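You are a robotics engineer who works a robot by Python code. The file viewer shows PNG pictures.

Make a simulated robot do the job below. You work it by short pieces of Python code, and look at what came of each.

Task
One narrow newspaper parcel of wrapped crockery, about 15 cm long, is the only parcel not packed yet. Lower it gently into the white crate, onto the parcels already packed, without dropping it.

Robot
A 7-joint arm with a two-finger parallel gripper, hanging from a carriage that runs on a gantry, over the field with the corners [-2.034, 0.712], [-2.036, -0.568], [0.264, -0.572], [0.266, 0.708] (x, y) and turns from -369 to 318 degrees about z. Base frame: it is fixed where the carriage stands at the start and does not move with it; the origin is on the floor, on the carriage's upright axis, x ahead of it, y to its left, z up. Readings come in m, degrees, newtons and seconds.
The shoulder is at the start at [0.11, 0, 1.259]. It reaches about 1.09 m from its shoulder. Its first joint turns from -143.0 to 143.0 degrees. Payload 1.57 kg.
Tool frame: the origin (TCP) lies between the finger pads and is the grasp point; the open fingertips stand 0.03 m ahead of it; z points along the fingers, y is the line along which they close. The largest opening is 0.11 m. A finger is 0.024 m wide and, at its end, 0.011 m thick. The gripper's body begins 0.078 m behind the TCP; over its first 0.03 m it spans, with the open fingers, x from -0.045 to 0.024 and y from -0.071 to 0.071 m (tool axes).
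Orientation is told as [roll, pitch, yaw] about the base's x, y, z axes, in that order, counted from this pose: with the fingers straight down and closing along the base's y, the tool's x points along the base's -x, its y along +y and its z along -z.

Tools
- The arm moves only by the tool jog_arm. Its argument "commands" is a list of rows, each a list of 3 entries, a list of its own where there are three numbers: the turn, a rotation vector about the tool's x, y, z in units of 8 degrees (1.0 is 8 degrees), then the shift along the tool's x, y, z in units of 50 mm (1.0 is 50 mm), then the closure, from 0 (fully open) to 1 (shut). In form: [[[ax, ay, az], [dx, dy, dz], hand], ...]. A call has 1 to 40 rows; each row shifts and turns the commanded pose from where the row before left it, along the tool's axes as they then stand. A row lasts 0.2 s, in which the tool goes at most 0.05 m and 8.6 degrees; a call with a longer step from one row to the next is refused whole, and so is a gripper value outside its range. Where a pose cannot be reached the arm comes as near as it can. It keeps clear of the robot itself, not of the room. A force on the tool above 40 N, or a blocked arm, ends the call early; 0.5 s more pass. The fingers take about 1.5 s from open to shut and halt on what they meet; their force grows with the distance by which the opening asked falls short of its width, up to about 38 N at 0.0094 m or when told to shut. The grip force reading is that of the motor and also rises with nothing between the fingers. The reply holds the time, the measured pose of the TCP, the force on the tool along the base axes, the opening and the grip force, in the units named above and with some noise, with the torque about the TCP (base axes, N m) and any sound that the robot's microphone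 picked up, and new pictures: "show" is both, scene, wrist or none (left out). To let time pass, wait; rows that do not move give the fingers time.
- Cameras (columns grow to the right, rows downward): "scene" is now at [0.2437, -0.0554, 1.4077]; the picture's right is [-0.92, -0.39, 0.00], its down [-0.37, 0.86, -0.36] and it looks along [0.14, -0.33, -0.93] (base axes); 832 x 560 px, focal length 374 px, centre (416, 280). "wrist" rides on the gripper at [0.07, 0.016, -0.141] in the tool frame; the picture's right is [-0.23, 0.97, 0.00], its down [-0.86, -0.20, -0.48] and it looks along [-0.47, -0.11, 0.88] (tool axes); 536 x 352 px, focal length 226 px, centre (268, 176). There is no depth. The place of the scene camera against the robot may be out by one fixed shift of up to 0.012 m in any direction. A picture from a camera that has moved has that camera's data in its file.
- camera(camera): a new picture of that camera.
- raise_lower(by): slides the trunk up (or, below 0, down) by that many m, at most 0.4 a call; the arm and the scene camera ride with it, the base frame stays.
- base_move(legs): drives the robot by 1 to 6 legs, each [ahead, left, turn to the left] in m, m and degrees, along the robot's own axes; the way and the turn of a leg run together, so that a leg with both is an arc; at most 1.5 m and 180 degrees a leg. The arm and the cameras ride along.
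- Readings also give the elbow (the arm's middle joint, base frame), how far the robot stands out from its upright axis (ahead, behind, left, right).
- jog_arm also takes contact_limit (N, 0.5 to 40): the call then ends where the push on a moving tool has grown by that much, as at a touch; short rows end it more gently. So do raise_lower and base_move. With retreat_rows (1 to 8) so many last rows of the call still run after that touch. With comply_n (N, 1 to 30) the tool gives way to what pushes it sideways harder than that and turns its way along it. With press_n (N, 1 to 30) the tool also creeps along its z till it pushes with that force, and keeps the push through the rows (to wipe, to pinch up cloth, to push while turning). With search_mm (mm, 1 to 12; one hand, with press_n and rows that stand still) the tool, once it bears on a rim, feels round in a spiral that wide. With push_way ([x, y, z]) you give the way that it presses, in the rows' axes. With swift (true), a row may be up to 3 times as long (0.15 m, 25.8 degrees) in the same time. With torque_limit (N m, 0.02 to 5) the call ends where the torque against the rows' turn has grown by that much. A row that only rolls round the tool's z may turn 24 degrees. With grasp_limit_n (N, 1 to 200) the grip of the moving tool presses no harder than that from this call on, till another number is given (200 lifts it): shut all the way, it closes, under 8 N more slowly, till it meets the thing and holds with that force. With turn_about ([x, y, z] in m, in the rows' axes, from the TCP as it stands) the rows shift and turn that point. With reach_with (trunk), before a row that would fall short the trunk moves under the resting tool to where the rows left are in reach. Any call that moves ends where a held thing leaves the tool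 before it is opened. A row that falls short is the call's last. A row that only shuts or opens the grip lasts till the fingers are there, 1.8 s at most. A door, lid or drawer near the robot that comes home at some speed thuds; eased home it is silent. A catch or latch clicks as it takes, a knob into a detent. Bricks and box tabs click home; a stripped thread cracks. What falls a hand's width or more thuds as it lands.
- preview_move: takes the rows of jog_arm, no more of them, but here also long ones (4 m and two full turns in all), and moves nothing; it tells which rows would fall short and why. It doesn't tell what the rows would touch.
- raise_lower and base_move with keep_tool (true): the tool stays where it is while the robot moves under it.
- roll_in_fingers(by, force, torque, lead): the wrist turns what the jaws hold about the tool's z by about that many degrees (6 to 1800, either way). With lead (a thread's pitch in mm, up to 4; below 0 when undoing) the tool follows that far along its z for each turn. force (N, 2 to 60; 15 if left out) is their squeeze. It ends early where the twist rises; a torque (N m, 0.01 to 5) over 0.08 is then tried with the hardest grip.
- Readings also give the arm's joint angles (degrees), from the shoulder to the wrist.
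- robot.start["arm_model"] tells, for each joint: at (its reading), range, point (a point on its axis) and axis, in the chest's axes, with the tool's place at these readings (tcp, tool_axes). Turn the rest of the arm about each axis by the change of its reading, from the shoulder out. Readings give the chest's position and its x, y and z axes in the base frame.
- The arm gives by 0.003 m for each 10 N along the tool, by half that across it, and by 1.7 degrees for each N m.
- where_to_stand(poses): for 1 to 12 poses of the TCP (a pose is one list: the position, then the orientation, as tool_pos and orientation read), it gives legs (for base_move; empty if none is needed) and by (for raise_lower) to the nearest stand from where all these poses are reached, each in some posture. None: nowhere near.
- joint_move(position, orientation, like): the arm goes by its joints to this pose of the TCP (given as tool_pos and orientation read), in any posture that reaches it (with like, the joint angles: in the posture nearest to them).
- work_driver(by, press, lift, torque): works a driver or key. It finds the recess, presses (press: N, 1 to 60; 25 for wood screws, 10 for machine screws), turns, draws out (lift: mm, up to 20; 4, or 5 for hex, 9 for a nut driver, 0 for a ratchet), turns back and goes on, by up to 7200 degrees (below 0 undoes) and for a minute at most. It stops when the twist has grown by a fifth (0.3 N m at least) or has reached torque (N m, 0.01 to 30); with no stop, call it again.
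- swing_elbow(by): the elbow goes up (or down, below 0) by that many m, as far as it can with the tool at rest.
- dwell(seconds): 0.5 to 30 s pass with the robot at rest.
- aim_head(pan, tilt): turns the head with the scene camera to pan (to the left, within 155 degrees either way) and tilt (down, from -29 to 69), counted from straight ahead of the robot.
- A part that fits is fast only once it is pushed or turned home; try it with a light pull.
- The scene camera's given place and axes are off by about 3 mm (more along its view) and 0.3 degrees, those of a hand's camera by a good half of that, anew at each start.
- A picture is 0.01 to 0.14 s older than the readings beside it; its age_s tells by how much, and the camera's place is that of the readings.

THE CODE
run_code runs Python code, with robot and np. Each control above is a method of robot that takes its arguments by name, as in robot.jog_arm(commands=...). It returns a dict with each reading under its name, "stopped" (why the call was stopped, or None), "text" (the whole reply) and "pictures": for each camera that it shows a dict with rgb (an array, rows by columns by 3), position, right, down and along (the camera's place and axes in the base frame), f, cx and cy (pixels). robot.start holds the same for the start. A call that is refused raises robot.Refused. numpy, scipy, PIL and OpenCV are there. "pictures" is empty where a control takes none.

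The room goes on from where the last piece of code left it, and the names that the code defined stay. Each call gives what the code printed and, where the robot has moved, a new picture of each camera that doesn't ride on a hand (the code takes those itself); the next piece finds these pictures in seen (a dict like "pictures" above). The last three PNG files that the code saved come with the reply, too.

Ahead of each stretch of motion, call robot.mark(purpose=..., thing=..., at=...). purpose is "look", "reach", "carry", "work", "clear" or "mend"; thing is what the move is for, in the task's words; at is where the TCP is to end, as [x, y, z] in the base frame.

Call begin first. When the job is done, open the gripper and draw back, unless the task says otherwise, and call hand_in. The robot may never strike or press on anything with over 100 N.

Request:
begin()

```text
The code runs in /workdir/runs/start0.
time: 0.0
tool_pos: [0.4869, -0.1476, 0.6894]
orientation: [0.0, 0.0, 0.0]
force: [0.2, 0.5, 0.0]
torque: [0.01, -0.02, 0.0]
width: 0.1104
grasp_force: 0.0
joint angles: [14.4, 6.2, 33.5, 30.9, 81.5, -39.3, 20.9]
elbow: [0.2848, -0.2219, 0.9269]
trunk travel left (down, up): [-0.112, 0.483]
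robot x, y, heading: [0.0011, 0.0, 0.0]
stands out: [0.55, 0.14, 0.1, 0.293]
chest position: [0.0008, -0.0001, 1.1736]
chest axes: [[1.0, 0.0, 0.0], [0.0, 1.0, 0.0], [0.0, 0.0, 1.0]]
head pan, tilt: [-66.9, 68.8]
at 0 s; pictures: scene
```

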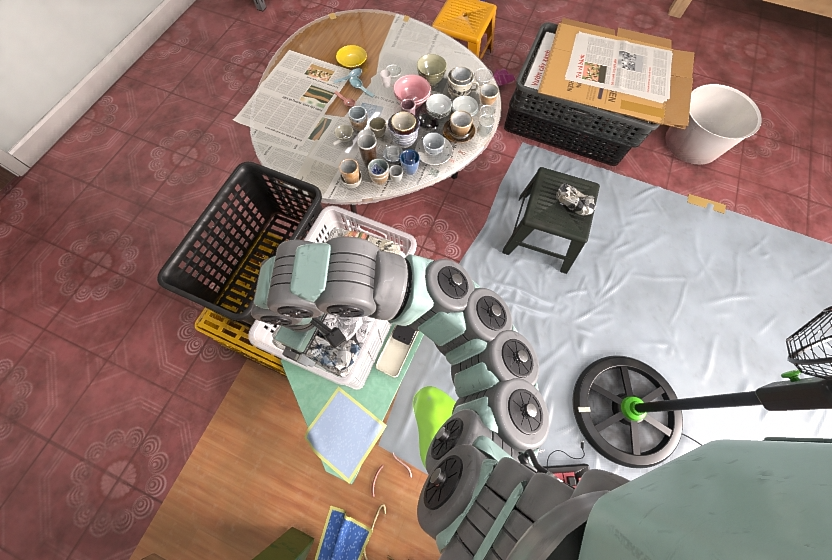

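```python
from PIL import Image
import json
print({k:v for k,v in robot.start.items() if k not in('pictures',)})
s=robot.camera(camera='scene'); w=robot.camera(camera='wrist')
S0=s['pictures']['scene']; W0=w['pictures']['wrist']
for P in (S0,W0): print({k:v for k,v in P.items() if k!='rgb'})
def crop(P,box,k,name):
    im=Image.fromarray(np.asarray(P['rgb']).astype('uint8')).crop(box); im=im.resize((im.width*k,im.height*k),Image.BICUBIC); im.save(name)
crop(S0,(490,140,630,290),6,'a.png')
crop(S0,(230,180,450,410),4,'b.png')
crop(W0,(0,0,536,352),2,'c.png')
```

```text
{'stopped': None, 'text': 'time: 0.0\ntool_pos: [0.4869, -0.1476, 0.6894]\norientation: [0.0, 0.0, 0.0]\nforce: [0.2, 0.5, 0.0]\ntorque: [0.01, -0.02, 0.0]\nwidth: 0.1104\ngrasp_force: 0.0\njoint angles: [14.4, 6.2, 33.5, 30.9, 81.5, -39.3, 20.9]\nelbow: [0.2848, -0.2219, 0.9269]\ntrunk travel left (down, up): [-0.112, 0.483]\nrobot x, y, heading: [0.0011, 0.0, 0.0]\nstands out: [0.55, 0.14, 0.1, 0.293]\nchest position: [0.0008, -0.0001, 1.1736]\nchest axes: [[1.0, 0.0, 0.0], [0.0, 1.0, 0.0], [0.0, 0.0, 1.0]]\nhead pan, tilt: [-66.9, 68.8]', 'time': 0.0, 'tool_pos': [0.4869, -0.1476, 0.6894], 'orientation': [0.0, 0.0, 0.0], 'force': [0.2, 0.5, 0.0], 'torque': [0.01, -0.02, 0.0], 'width': 0.1104, 'grasp_force': 0.0, 'joint angles': [14.4, 6.2, 33.5, 30.9, 81.5, -39.3, 20.9], 'elbow': [0.2848, -0.2219, 0.9269], 'trunk travel left (down, up)': [-0.112, 0.483], 'robot x, y, heading': [0.0011, 0.0, 0.0], 'stands out': [0.55, 0.14, 0.1, 0.293], 'chest position': [0.0008, -0.0001, 1.1736], 'chest axes': [[1.0, 0.0, 0.0], [0.0, 1.0, 0.0], [0.0, 0.0, 1.0]], 'head pan, tilt': [-66.9, 68.8], 'arm_model': {'at': [14.4, 6.2, 33.54, 30.9, 81.47, -39.34, 20.86], 'range': [[-141.0, 141.0], [-24.0, 37.0], [-36.0, 36.0], [-17.0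, 37.0], [-164.0, 164.0], [-39.0, 39.0], [-172.0, 172.0]], 'point': [[0.11, 0.0, 0.085], [0.1304, -0.0052, -0.1284], [0.1583, -0.0496, -0.2416], [0.2853, -0.2237, -0.2468], [0.339, -0.2032, -0.2161], [0.4861, -0.1472, -0.2516], [0.4861, -0.1472, -0.3116]], 'axis': [[0.0, 0.0, -1.0], [-0.746, -2.9058, 0.0], [-1.836, 0.4714, -0.6379], [-1.5255, -1.2162, 3.492], [0.8249, 0.3143, 0.4698], [1.0681, -2.8034, -0.0002], [-0.0001, 0.0, -1.0]], 'slides': [False, False, False, False, False, False, False], 'tcp': [0.486, -0.1472, -0.4846], 'tool_axes': [[-1.0, 0.0001, 0.0001], [0.0001, 1.0, 0.0], [-0.0001, 0.0, -1.0]]}}
{'position': array([ 0.2437, -0.0554,  1.4077]), 'right': array([-0.9195, -0.3931,  0.    ]), 'down': array([-0.3664,  0.857 , -0.3624]), 'along': array([ 0.1425, -0.3332, -0.932 ]), 'f': 373.8, 'cx': 416.0, 'cy': 280.0, 'age_s': 0.05}
{'position': array([ 0.416 , -0.13  ,  0.8302]), 'right': array([ 0.2276,  0.9737, -0.0013]), 'down': array([ 0.8545, -0.1991,  0.4797]), 'along': array([ 0.4669, -0.1103, -0.8774]), 'f': 226.3, 'cx': 268.0, 'cy': 176.0, 'age_s': 0.044}
at 0 s; pictures: a.png, b.png, c.png
```

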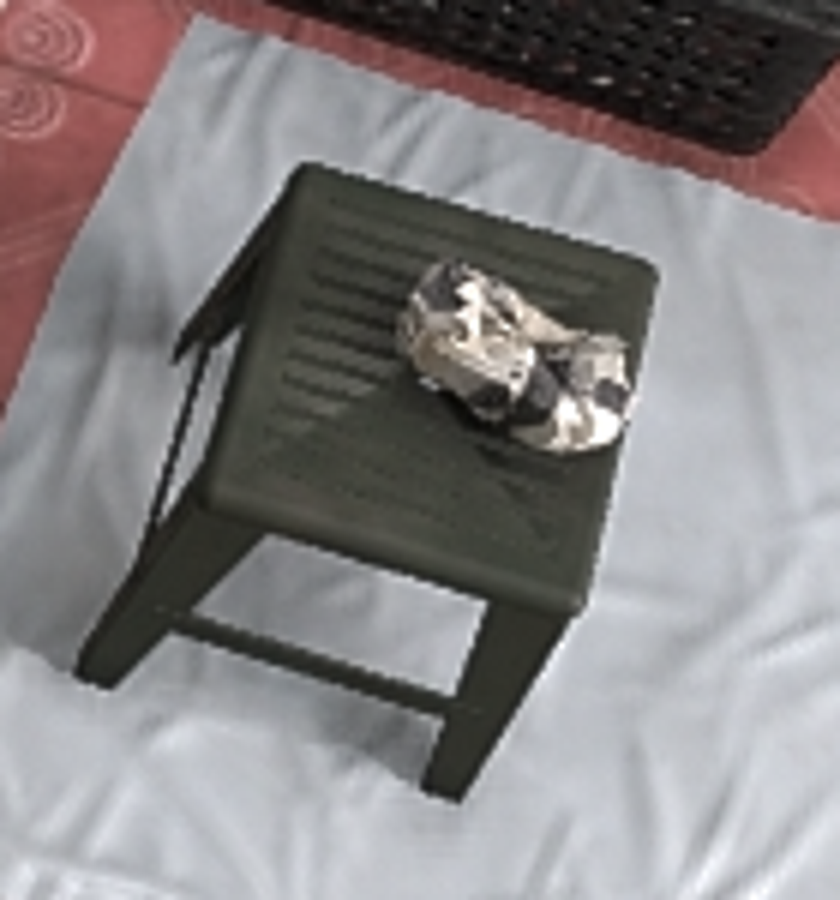

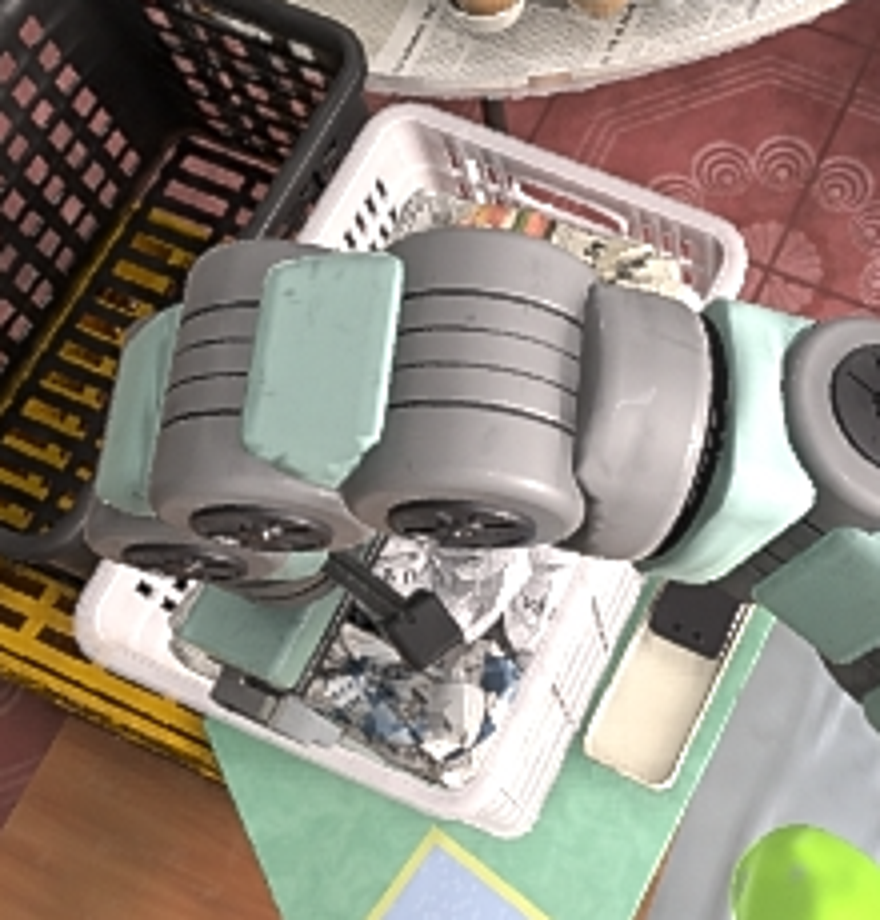

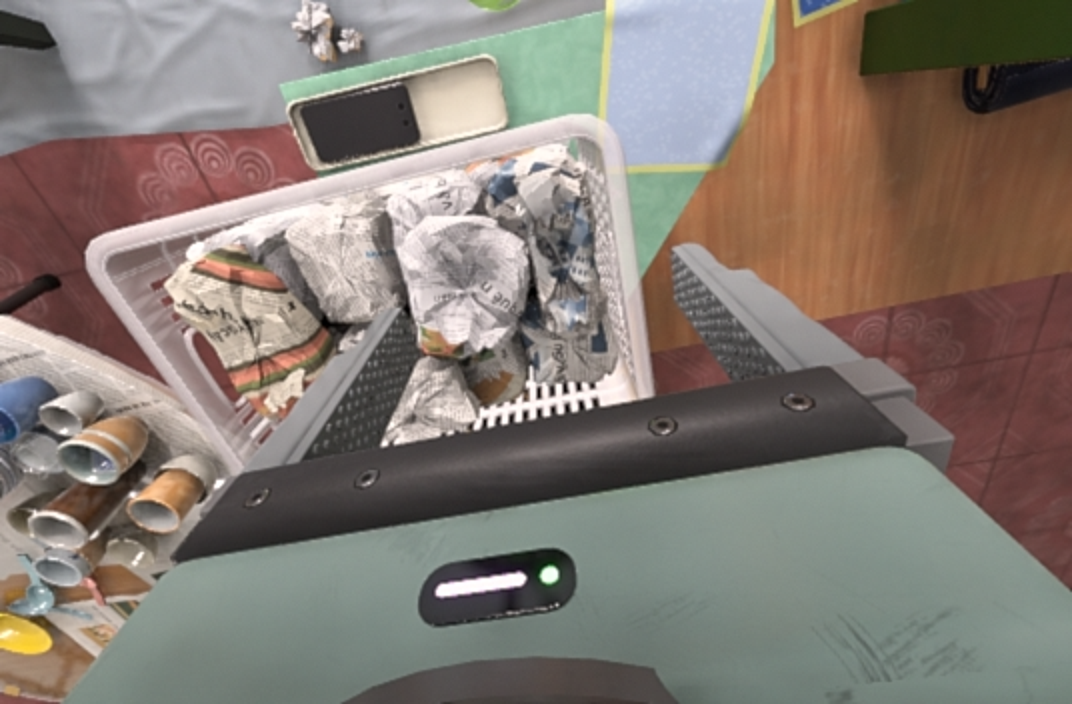

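```python
np.set_printoptions(precision=4,suppress=True)
def ray(P,u,v):
    d=np.array(P['along'])+np.array(P['right'])*(u-P['cx'])/P['f']+np.array(P['down'])*(v-P['cy'])/P['f']
    return np.array(P['position']),d/np.linalg.norm(d)
def onz(P,u,v,z):
    o,d=ray(P,u,v); return o+d*(z-o[2])/d[2]
def tri(*obs):
    A=np.zeros((3,3));b=np.zeros(3);rs=[ray(*o) for o in obs]
    for o,d in rs:
        M=np.eye(3)-np.outer(d,d);A+=M;b+=M@o
    p=np.linalg.solve(A,b)
    return p,[round(float(np.linalg.norm(np.cross(p-o,d))),4) for o,d in rs]
def proj(P,p):
    q=np.array(p)-P['position'];z=q@P['along']
    return np.array([P['cx']+P['f']*(q@P['right'])/z,P['cy']+P['f']*(q@P['down'])/z])
print(tri((S0,230+520/4,180+832/4),(W0,610/2,118/2)))
print(tri((S0,230+742/4,180+235/4),(W0,88/2,245/2)))
f=lambda x,y:(490+x/6,140+y/6)
for p in [(85,683),(458,800),(177,360)]: print('foot',onz(S0,*f(*p),0))
for z in (0.22,0.25,0.28,0.31):
    c=[onz(S0,*f(*p),z) for p in [(303,160),(662,262),(585,605),(198,495)]]
    print(z,np.array(c)[:,:2].tolist(), 'parcel',onz(S0,*f(515,358),z+0.03))
for p in [(78,640),(520,832),(742,235),(400,100)]: print(onz(S0,230+p[0]/4,180+p[1]/4,0.25))
crop(S0,(0,0,832,560),2,'a.png')
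```

```text
(array([ 0.4309, -0.0747,  0.3615]), [0.0135, 0.0135])
(array([ 0.4332, -0.5009,  0.4747]), [0.0032, 0.0032])
foot [ 0.168  -0.8099  0.    ]
foot [-0.0921 -0.8259  0.    ]
foot [ 0.1882 -1.0858  0.    ]
0.22 [[0.16761723777909965, -1.101292264175932], [-0.06293916899330856, -1.114652835680817], [-0.07643321821336282, -0.8569411717460492], [0.1564854722241558, -0.8382325538096302]] parcel [ 0.0107 -0.9845  0.25  ]
0.25 [[0.16953900494810442, -1.0748741721280426], [-0.0551937997335635, -1.0878972702430596], [-0.06834700406298741, -0.8366951204263713], [0.15868841558803162, -0.818459061669958]] parcel [ 0.0167 -0.9604  0.28  ]
0.28 [[0.17146077211710925, -1.0484560800801537], [-0.04744843047381839, -1.061141704805302], [-0.060260789912611995, -0.8164490691066935], [0.16089135895190748, -0.7986855695302855]] parcel [ 0.0227 -0.9363  0.31  ]
0.31 [[0.17338253928611408, -1.0220379880322645], [-0.03970306121407327, -1.0343861393675446], [-0.05217457576223658, -0.7962030177870155], [0.16309430231578328, -0.778912077390613]] parcel [ 0.0288 -0.9123  0.34  ]
[ 0.8204 -0.0794  0.25  ]
[ 0.4384 -0.0852  0.25  ]
[ 0.4827 -0.6099  0.25  ]
[ 0.8197 -0.6141  0.25  ]
at 0 s; pictures: a.png
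```

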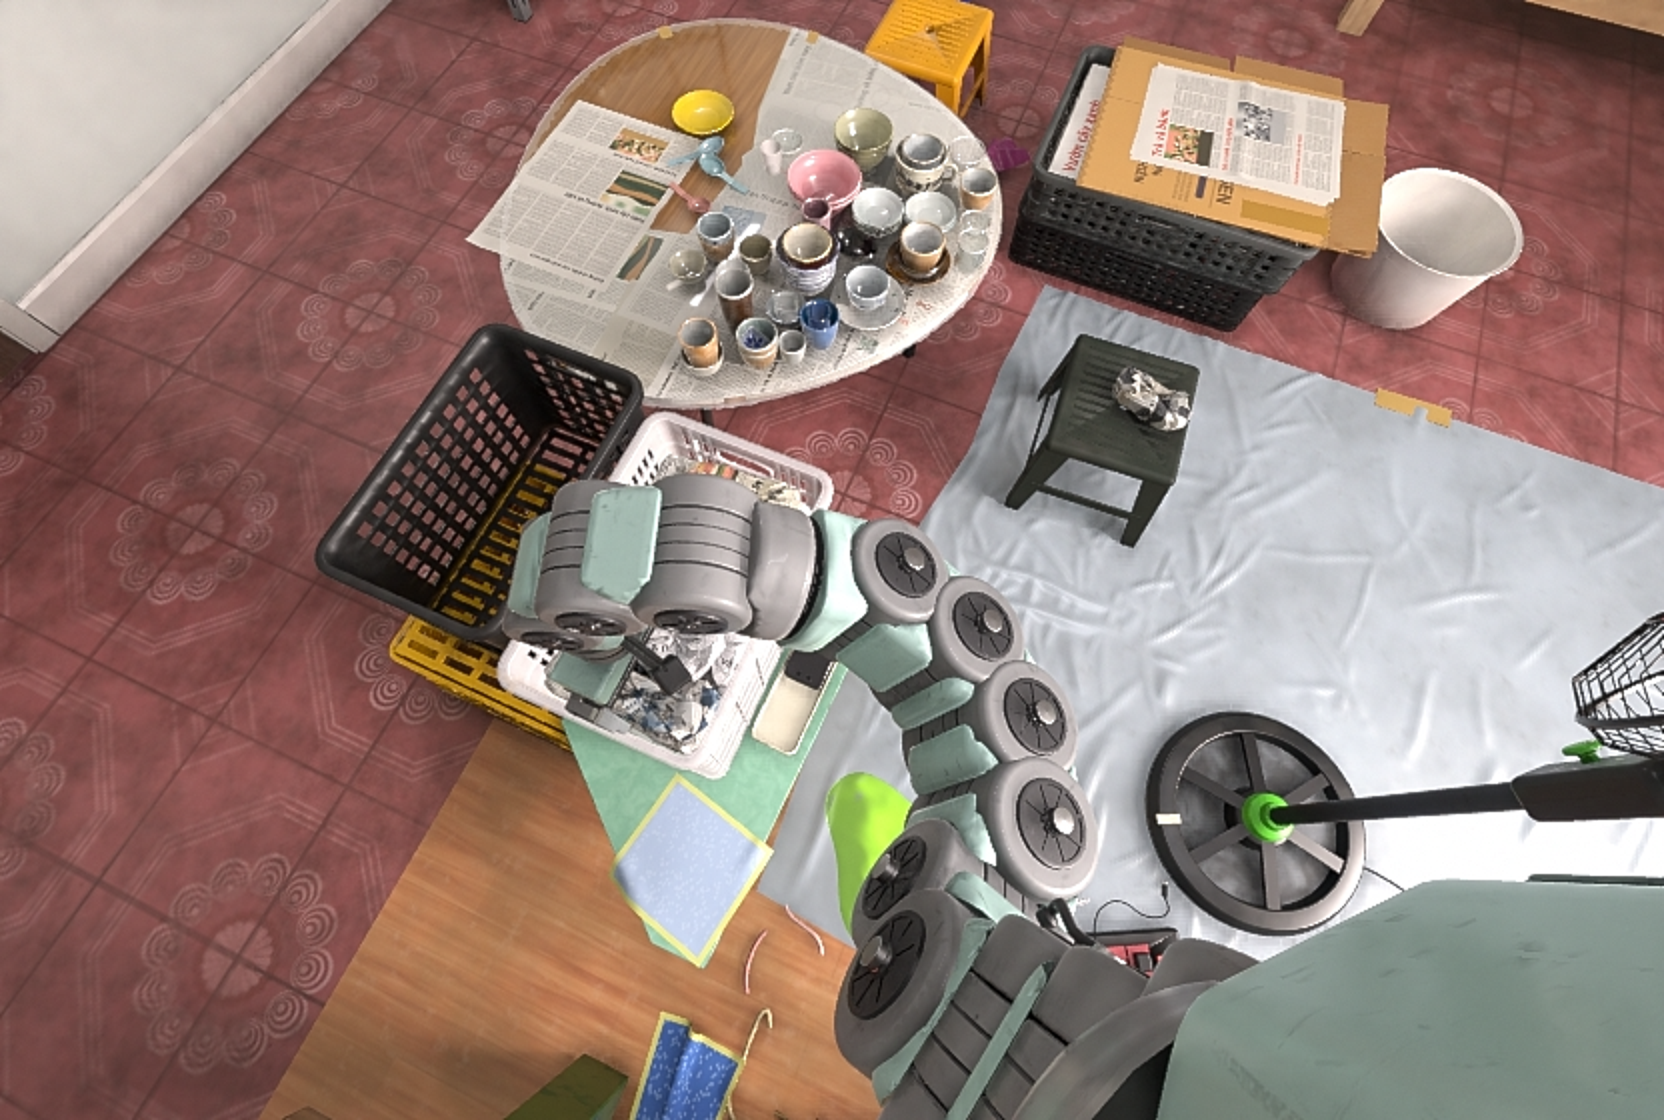

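```python
a=onz(S0,*f(412,295),0.285);b=onz(S0,*f(628,410),0.285);print(a,b,np.linalg.norm(a-b),np.degrees(np.arctan2(*(a-b)[[1,0]])))
print('fan base',onz(S0,628,411,0.03))
for z in (0.7,0.8,0.9,1.0): print(z,onz(S0,790,395,z),onz(S0,788,345,z),onz(S0,830,308,z))
for yaw in (-15,165):
    print(robot.where_to_stand(poses=[[0.017,-0.96,0.28,0,0,yaw],[0.017,-0.96,0.5,0,0,yaw]]))
print(robot.where_to_stand(poses=[[0.62,-0.35,0.2,0,0,0],[0.62,-0.35,0.5,0,0,0]]))
```

```text
[ 0.0849 -0.9753  0.285 ] [-0.0514 -0.9476  0.285 ] 0.13909424001322596 -11.502759065865712
fan base [-0.4164 -0.3882  0.03  ]
0.7 [-0.36   -0.3693  0.7   ] [-0.3511 -0.4646  0.7   ] [-0.4228 -0.5751  0.7   ]
0.8 [-0.2747 -0.325   0.8   ] [-0.2671 -0.4068  0.8   ] [-0.3286 -0.5017  0.8   ]
0.9 [-0.1894 -0.2806  0.9   ] [-0.183 -0.349  0.9  ] [-0.2345 -0.4282  0.9   ]
1.0 [-0.1041 -0.2362  1.    ] [-0.099  -0.2912  1.    ] [-0.1403 -0.3548  1.    ]
{'stopped': None, 'text': 'legs: [[-0.0743, -0.5682, 0.0]]\nby: -0.1', 'legs': [[-0.0743, -0.5682, 0.0]], 'by': -0.1, 'pictures': {}}
{'stopped': None, 'text': 'legs: [[-0.0743, -0.5682, 0.0]]\nby: -0.1', 'legs': [[-0.0743, -0.5682, 0.0]], 'by': -0.1, 'pictures': {}}
{'stopped': None, 'text': 'legs: [[0.2647, -0.1498, 0.0]]\nby: -0.1', 'legs': [[0.2647, -0.1498, 0.0]], 'by': -0.1, 'pictures': {}}
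at 0 s; pictures: scene
```

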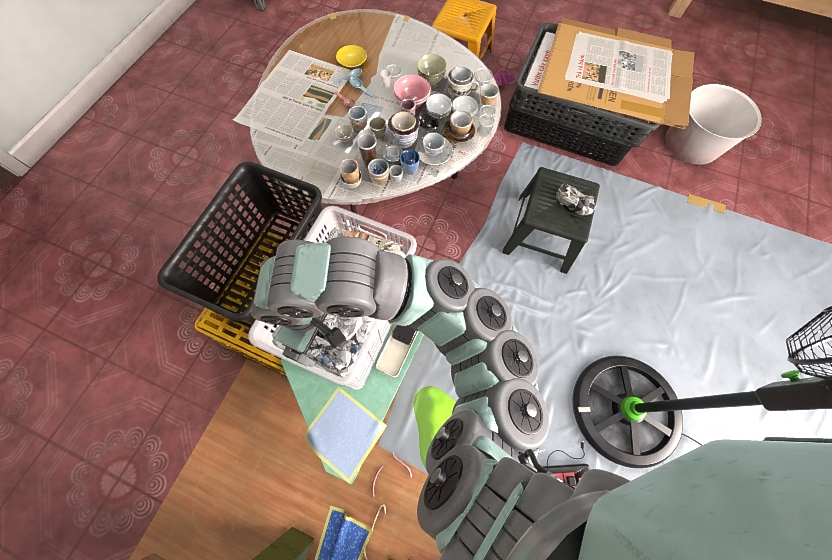

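```python
from scipy.spatial.transform import Rotation as Rot
from scipy.optimize import least_squares
AM=robot.start['arm_model']
def fk(q):
    R=np.eye(3);t=np.zeros(3);pts=[]
    for i in range(7):
        p=np.array(AM['point'][i]);ax=np.array(AM['axis'][i])
        pts.append(R@p+t)
        Ri=Rot.from_rotvec(ax*np.radians(q[i]-AM['at'][i])).as_matrix()
        t=R@(p-Ri@p)+t;R=R@Ri
    return R@np.array(AM['tcp'])+t,R@np.array(AM['tool_axes']).T,np.array(pts)
R0=np.diag([-1.,1,-1])
def Rof(o): return Rot.from_euler('xyz',o,degrees=True).as_matrix()@R0
def ik(pos,ori,base,cz,q0=None):
    Rb=Rot.from_euler('z',base[2],degrees=True).as_matrix();c=np.array([base[0],base[1],cz])
    pt=Rb.T@(np.array(pos)-c);Rt=Rb.T@Rof(ori)
    q0=np.array(AM['at'] if q0 is None else q0,float);rg=np.array(AM['range']);q0=np.clip(q0,rg[:,0]+.5,rg[:,1]-.5)
    def res(q):
        p,R,_=fk(q);return np.r_[(p-pt)*100,Rot.from_matrix(R@Rt.T).as_rotvec()*30,(q-q0)*0.002]
    r=least_squares(res,q0,bounds=(rg[:,0],rg[:,1]))
    return r.x.round(1),round(float(np.linalg.norm(r.fun[:6])),2),(Rb@fk(r.x)[2][3]+c).round(3)
print(robot.where_to_stand(poses=[[0.017,-0.96,0.28,0,0,-12],[0.017,-0.96,0.5,0,0,-12],[0.62,-0.35,0.2,0,0,0],[0.62,-0.35,0.5,0,0,0]])['text'])
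for base in [(0.22,-0.55,-45),(0.22,-0.55,-70),(0.2,-0.53,-90),(0.25,-0.4,0)]:
    print(base)
    for p,o in [([0.017,-0.96,0.55],[0,0,-12]),([0.017,-0.96,0.28],[0,0,-12]),([0.62,-0.35,0.5],[0,0,0]),([0.62,-0.35,0.2],[0,0,0])]:
        print('  ',p,ik(p,o,base,1.0736))
```

```text
legs: None
by: None
(0.22, -0.55, -45)
   [0.017, -0.96, 0.55] (array([ 68.7,   4.8,  36. ,  26.2,  76.2, -36.1, -86.8]), 0.0, array([ 0.05 , -0.751,  0.824]))
   [0.017, -0.96, 0.28] (array([  71.4,    3.7,    6.5,   14.7,   12.5,  -21.8, -111.1]), 6.28, array([ 0.136, -0.799,  0.716]))
   [0.62, -0.35, 0.5] (array([-95.3,   3.2,  20.2,  28.4,  45.7, -39. ,  67.1]), 0.0, array([ 0.536, -0.548,  0.742]))
   [0.62, -0.35, 0.2] (array([-101.2,    1.6,    6.1,   14.7,   11.7,  -18.9,   50.1]), 11.47, array([ 0.464, -0.501,  0.694]))
(0.22, -0.55, -70)
   [0.017, -0.96, 0.55] (array([ 49.3,   4.1,  36. ,  30.8,  81.8, -36.7, -73.5]), 0.0, array([ 0.001, -0.748,  0.817]))
   [0.017, -0.96, 0.28] (array([  44.1,    2.8,    6.3,   14.7,   12.9,  -21.7, -108.9]), 3.61, array([ 0.108, -0.821,  0.706]))
   [0.62, -0.35, 0.5] (array([-123.2,    6.2,   16.1,   23.3,   32.8,  -37.1,   55. ]), 0.0, array([ 0.498, -0.524,  0.763]))
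   [0.62, -0.35, 0.2] (array([-124.9,    2.5,    6.3,   14.7,   11.4,  -19.2,   48.9]), 14.14, array([ 0.434, -0.521,  0.703]))
(0.2, -0.53, -90)
   [0.017, -0.96, 0.55] (array([ 24. ,   3.9,  36. ,  32.7,  84.1, -36.9, -60.5]), 0.0, array([-0.047, -0.757,  0.815]))
   [0.017, -0.96, 0.28] (array([  15.6,    2.3,    6.2,   14.7,   13.1,  -21.5, -100.4]), 2.41, array([ 0.079, -0.822,  0.701]))
   [0.62, -0.35, 0.5] (array([-136.1,   11.9,    7.4,   14.6,   12. ,  -31.5,   38.4]), 0.4, array([ 0.462, -0.474,  0.823]))
   [0.62, -0.35, 0.2] (array([-139.3,    3.1,    6.4,   14.7,   11.1,  -19.3,   43.3]), 16.39, array([ 0.395, -0.519,  0.71 ]))
(0.25, -0.4, 0)
   [0.017, -0.96, 0.55] (array([ 109.8,   14.5,    7.6,   14.6,   10.3,  -30.6, -106. ]), 10.3, array([ 0.182, -0.671,  0.862]))
   [0.017, -0.96, 0.28] (array([ 108.3,    7. ,    6.9,   14.7,   10.5,  -21.4, -102.8]), 21.07, array([ 0.21 , -0.626,  0.755]))
   [0.62, -0.35, 0.5] (array([-10.8,  -0.1,  36. ,  37. ,  82.4, -35.4,  68.1]), 1.91, array([ 0.566, -0.541,  0.779]))
   [0.62, -0.35, 0.2] (array([-29. ,  -2.3,   5.2,  14.8,  12.1, -16.9,  22.8]), 3.78, array([ 0.517, -0.385,  0.663]))
at 0 s; pictures: scene
```

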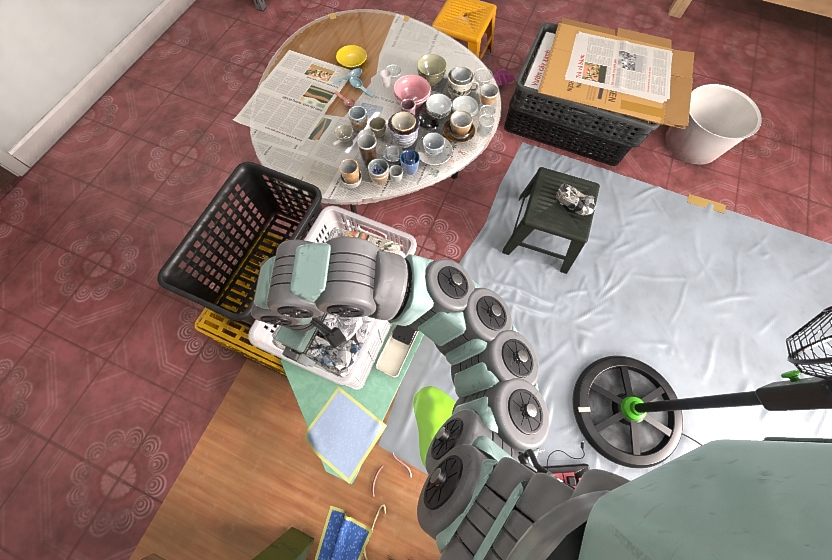

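```python
for base in [(0.15,-0.56,-90),(0.1,-0.56,-90),(0.12,-0.56,-100),(0.05,-0.56,-80)]:
    print(base)
    for p,o in [([0.017,-0.96,0.55],[0,0,-12]),([0.017,-0.96,0.28],[0,0,-12]),([0.017,-0.96,0.26],[0,0,-12])]:
        print('  ',p,ik(p,o,base,1.066))
for base in [(0.26,-0.35,0),(0.26,-0.3,0)]:
    print(base)
    for p,o in [([0.6,-0.35,0.25],[0,0,0]),([0.6,-0.35,0.22],[0,0,0]),([0.6,-0.35,0.2],[0,0,0]),([0.55,-0.35,0.2],[0,0,0]),([0.7,-0.35,0.2],[0,-15,0])]:
        print('  ',p,ik(p,o,base,1.066))
```

```text
(0.15, -0.56, -90)
   [0.017, -0.96, 0.55] (array([ 25.6,   4.3,  36. ,  36.7,  91.3, -37.3, -44.5]), 0.0, array([-0.101, -0.782,  0.811]))
   [0.017, -0.96, 0.28] (array([ -4.9,  -2. ,  18.4,  16.9,  40.5, -22.2, -87.4]), 0.01, array([ 0.038, -0.832,  0.684]))
   [0.017, -0.96, 0.26] (array([  9.5,   0.8,   6. ,  14.7,  13.5, -20.5, -94.5]), 0.68, array([ 0.053, -0.844,  0.679]))
(0.1, -0.56, -90)
   [0.017, -0.96, 0.55] (array([ 17.7,   4.2,  36. ,  37. ,  92.7, -37.4, -35. ]), 0.92, array([-0.133, -0.815,  0.81 ]))
   [0.017, -0.96, 0.28] (array([-17.2,  -4.3,  22.2,  18.9,  47.7, -22.4, -71.7]), 0.0, array([ 0.003, -0.829,  0.683]))
   [0.017, -0.96, 0.26] (array([ -8.3,  -1. ,  12.3,  15.3,  28.3, -20.4, -82.8]), 0.01, array([ 0.027, -0.846,  0.675]))
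(0.12, -0.56, -100)
   [0.017, -0.96, 0.55] (array([  7.7,   4.2,  36. ,  37. ,  92.6, -37.4, -35. ]), 0.79, array([-0.132, -0.814,  0.81 ]))
   [0.017, -0.96, 0.28] (array([-26. ,  -4. ,  21.4,  19. ,  45.8, -22.6, -72.3]), 0.0, array([ 0.004, -0.827,  0.681]))
   [0.017, -0.96, 0.26] (array([-16. ,  -0.5,  10.7,  15.1,  24.6, -20.4, -83.8]), 0.01, array([ 0.029, -0.847,  0.675]))
(0.05, -0.56, -80)
   [0.017, -0.96, 0.55] (array([ 22. ,   4.1,  36. ,  37. ,  93.1, -37.4, -29.1]), 1.28, array([-0.148, -0.836,  0.809]))
   [0.017, -0.96, 0.28] (array([-14.3,  -4.9,  23.3,  19.2,  50. , -22.2, -63.9]), 0.0, array([-0.015, -0.833,  0.684]))
   [0.017, -0.96, 0.26] (array([ -8.3,  -2.1,  15.3,  16. ,  35.1, -20.6, -74.4]), 0.01, array([ 0.01 , -0.845,  0.675]))
(0.26, -0.35, 0)
   [0.6, -0.35, 0.25] (array([-35.4,  -8.2,  19.7,  22.1,  40. , -21.3,  34.2]), 0.0, array([ 0.499, -0.419,  0.66 ]))
   [0.6, -0.35, 0.22] (array([-20.7,  -2.9,   6.5,  14.7,  16.5, -17.1,  12.2]), 0.04, array([ 0.522, -0.367,  0.653]))
   [0.6, -0.35, 0.2] (array([-18.9,  -3.1,   4.9,  14.8,  12.2, -16.5,  12.7]), 1.8, array([ 0.514, -0.365,  0.65 ]))
   [0.55, -0.35, 0.2] (array([-21.9,  -4.7,   4.6,  14.8,  12.5, -15.1,  15.3]), 0.18, array([ 0.491, -0.366,  0.641]))
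   [0.7, -0.35, 0.2] (array([-21.4,  -2.2,   5.8,  14.8,   7.7, -12.7,  18.8]), 4.11, array([ 0.53 , -0.358,  0.656]))
(0.26, -0.3, 0)
   [0.6, -0.35, 0.25] (array([-28.7,  -8.1,  22.4,  20.4,  48.1, -19.9,  21.7]), 0.0, array([ 0.499, -0.39 ,  0.668]))
   [0.6, -0.35, 0.22] (array([ -6.1,  -2.6,   5.3,  14.7,  13.4, -17.3,  -0.8]), 0.23, array([ 0.516, -0.348,  0.653]))
   [0.6, -0.35, 0.2] (array([ -6.5,  -3. ,   4.9,  14.8,  12.2, -16.6,   0.2]), 2.0, array([ 0.51 , -0.346,  0.651]))
   [0.55, -0.35, 0.2] (array([ -5.7,  -4.5,   4.6,  14.8,  12.3, -15.3,  -0.7]), 0.38, array([ 0.486, -0.348,  0.642]))
   [0.7, -0.35, 0.2] (array([ -8.9,  -2. ,   5.7,  14.8,  11.7, -12.7,   3.5]), 4.35, array([ 0.527, -0.341,  0.658]))
at 0 s; pictures: none, as the robot has not moved
```

```python
def leg_to(cur,goal):
    th=np.radians(goal[2]-cur[2]);h=np.radians(cur[2])
    d=np.array([[np.cos(h),np.sin(h)],[-np.sin(h),np.cos(h)]])@(np.array(goal[:2])-cur[:2])
    V=np.eye(2) if abs(th)<1e-6 else np.array([[np.sin(th),-(1-np.cos(th))],[1-np.cos(th),np.sin(th)]])/th
    a=np.linalg.solve(V,d);return [float(a[0]),float(a[1]),float(np.degrees(th))]
L=leg_to(np.array([0.0011,0,0]),[0.10,-0.56,-80]);print(L)
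robot.mark(purpose='reach',thing='newspaper parcel',at=[0.017,-0.96,0.28])
r=robot.base_move(legs=[[x*0.5 for x in L]]);print(r['text'])
S1=robot.camera(camera='scene')['pictures']['scene'];W1=robot.camera(camera='wrist')['pictures']['wrist']
print({k:v for k,v in S1.items() if k!='rgb'})
def cropat(P,p,h,k,name):
    u,v=proj(P,p).round().astype(int);box=(u-h,v-h,u+h,v+h);crop(P,box,k,name);print(name,box,k);return box
cropat(S1,[0.017,-0.96,0.25],60,8,'a.png');cropat(S1,[0.63,-0.35,0.25],125,4,'b.png')
```

```text
[0.4732386476409076, -0.39687531380768204, -80.0]
time: 2.5
tool_pos: [0.4239, -0.6855, 0.6896]
orientation: [0.0, -0.1, -40.7]
force: [0.1, -0.9, 0.2]
torque: [-0.02, 0.0, -0.01]
width: 0.1104
grasp_force: 0.3
joint angles: [14.4, 6.2, 33.5, 30.9, 81.5, -39.3, 20.9]
elbow: [0.222, -0.6147, 0.9281]
trunk travel left (down, up): [-0.112, 0.483]
robot x, y, heading: [0.147, -0.256, -40.5]
stands out: [0.55, 0.14, 0.1, 0.294]
chest position: [0.15, -0.2578, 1.173]
chest axes: [[0.7597, -0.6502, 0.0001], [0.6502, 0.7597, -0.0001], [0.0, 0.0001, 1.0]]
head pan, tilt: [-66.9, 68.8]
{'position': array([ 0.2992, -0.4588,  1.4077]), 'right': array([-0.9542,  0.2992,  0.    ]), 'down': array([ 0.2789,  0.8893, -0.3625]), 'along': array([-0.1084, -0.3459, -0.932 ]), 'f': 373.8, 'cx': 416.0, 'cy': 280.0, 'age_s': 0.024}
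a.png (np.int64(391), np.int64(189), np.int64(511), np.int64(309)) 8
b.png (np.int64(186), np.int64(381), np.int64(436), np.int64(631)) 4
at 3 s; pictures: scene, a.png, b.png
```

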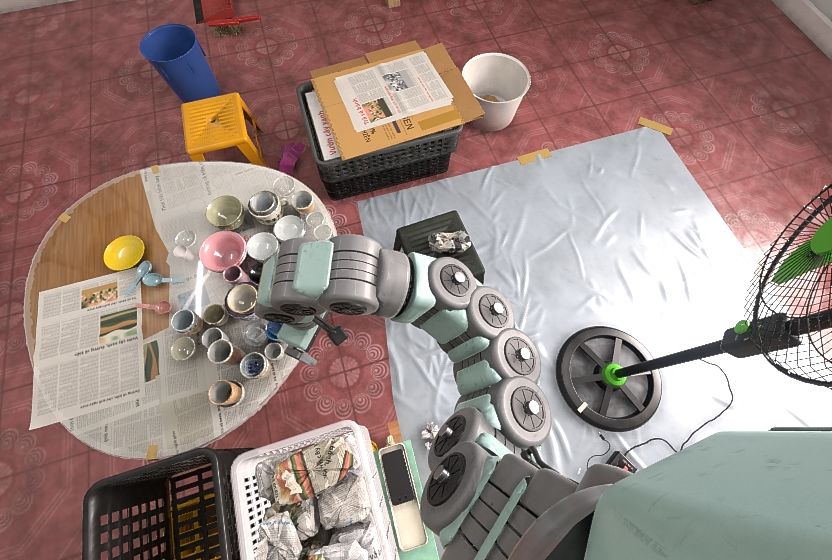

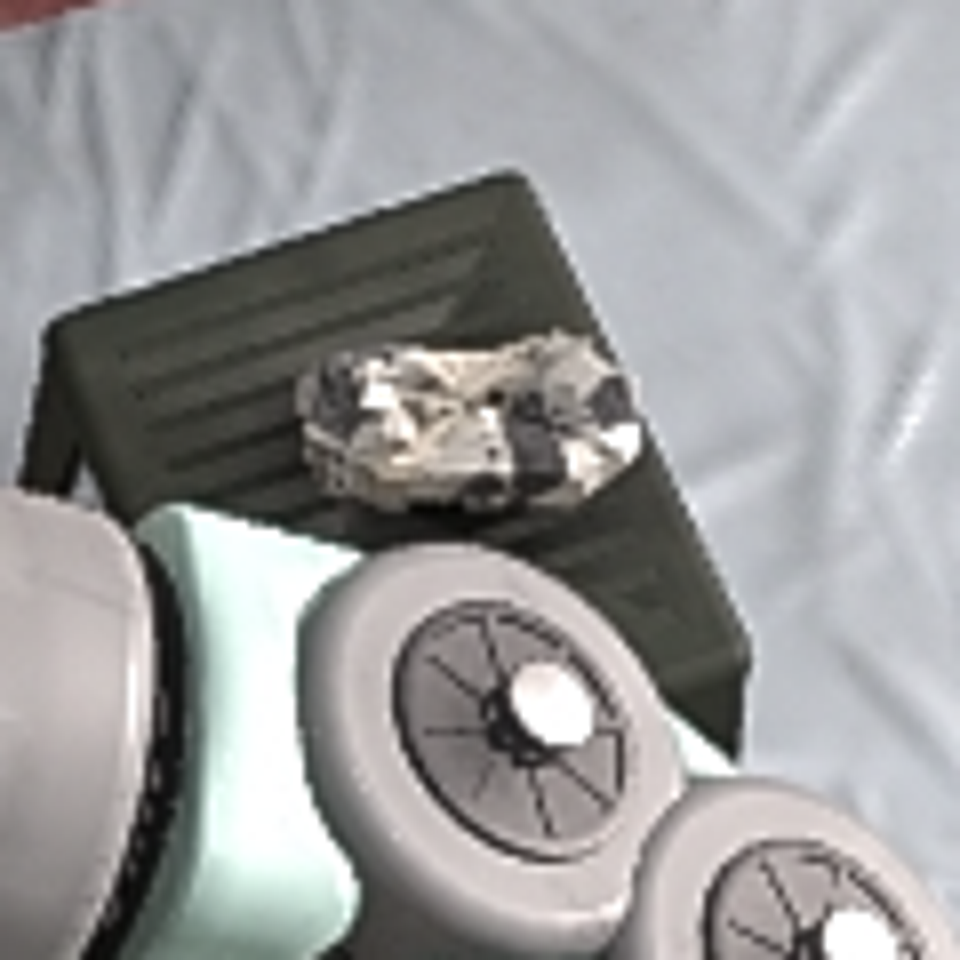

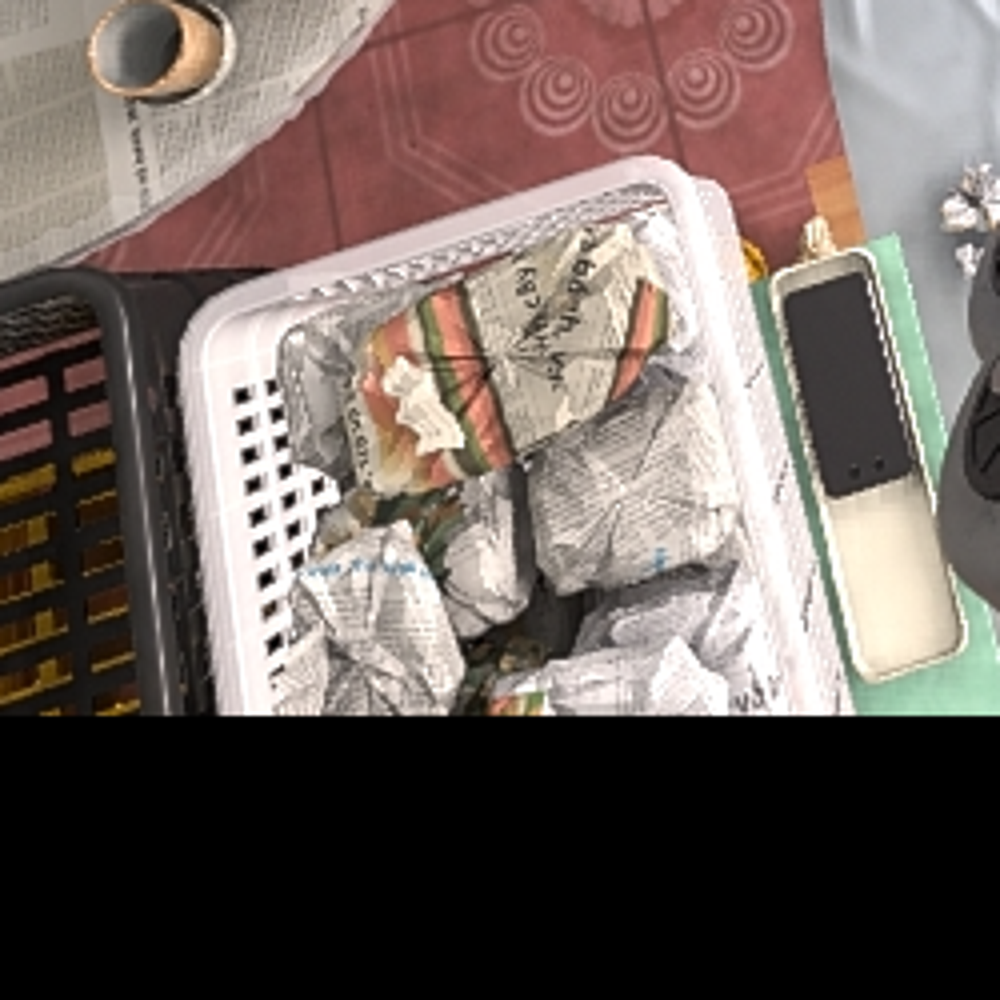

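```python
g=lambda x,y:(391+x/8,189+y/8)
for n,a,b in [('c1',(303,160),(48,322)),('c2',(662,262),(520,168)),('c3',(585,605),(752,655)),('darkpatch',(612,395),(612,398)),('dark2',(440,290),(338,385)),('dark3',(535,400),(535,455)),('dark4',(492,398),(483,492))]:
    print(n,tri((S0,*f(*a)),(S1,*g(*b))))
h=lambda x,y:(186+x/4,381+y/4)
print('rim',tri((S0,230+742/4,180+240/4),(W0,88/2,245/2),(S1,*h(672,160))))
print('rim2',tri((S0,230+392/4,180+103/4),(S1,*h(192,312))))
print('blue',tri((W0,378/2,256/2),(S1,*h(657,560))))
print('white patch',tri((W0,288/2,388/2),(S1,*h(420,405))))
print('fan knob',tri((S0,792,375),(S1,741,327)))
for z in (0.7,0.8,0.9,1.0): print(z,onz(S1,745,300,z),onz(S1,830,186,z),onz(S1,830,386,z))
crop(W0,(30,40,340,250),4,'a.png');crop(W1,(0,0,536,352),2,'b.png');crop(S1,(630,160,832,420),4,'c.png')
```

```text
c1 (array([ 0.1662, -1.1161,  0.2033]), [0.0004, 0.0004])
c2 (array([-0.0663, -1.1268,  0.2063]), [0.0002, 0.0002])
c3 (array([-0.0794, -0.8646,  0.2086]), [0.0001, 0.0001])
darkpatch (array([-0.0498, -0.9798,  0.2533]), [0.0012, 0.0012])
dark2 (array([ 0.0587, -1.032 ,  0.2301]), [0.0034, 0.0034])
dark3 (array([-0.0122, -0.9705,  0.2379]), [0.0018, 0.0018])
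dark4 (array([ 0.0138, -0.9607,  0.2383]), [0.0003, 0.0003])
rim (array([ 0.4348, -0.509 ,  0.463 ]), [0.0051, 0.0044, 0.0033])
rim2 (array([ 0.7271, -0.5161,  0.4434]), [0.0007, 0.0007])
blue (array([ 0.5057, -0.3081,  0.4029]), [0.0003, 0.0003])
white patch (array([ 0.6042, -0.4293,  0.4499]), [0.002, 0.002])
fan knob (array([-0.4122, -0.4384,  0.639 ]), [0.001, 0.001])
0.7 [-0.3951 -0.4848  0.7   ] [-0.7405 -0.6592  0.7   ] [-0.4436 -0.2963  0.7   ]
0.8 [-0.297  -0.4811  0.8   ] [-0.5936 -0.6309  0.8   ] [-0.3386 -0.3192  0.8   ]
0.9 [-0.1989 -0.4775  0.9   ] [-0.4467 -0.6026  0.9   ] [-0.2337 -0.3422  0.9   ]
1.0 [-0.1008 -0.4738  1.    ] [-0.2998 -0.5743  1.    ] [-0.1287 -0.3652  1.    ]
at 3 s; pictures: a.png, b.png, c.png
```

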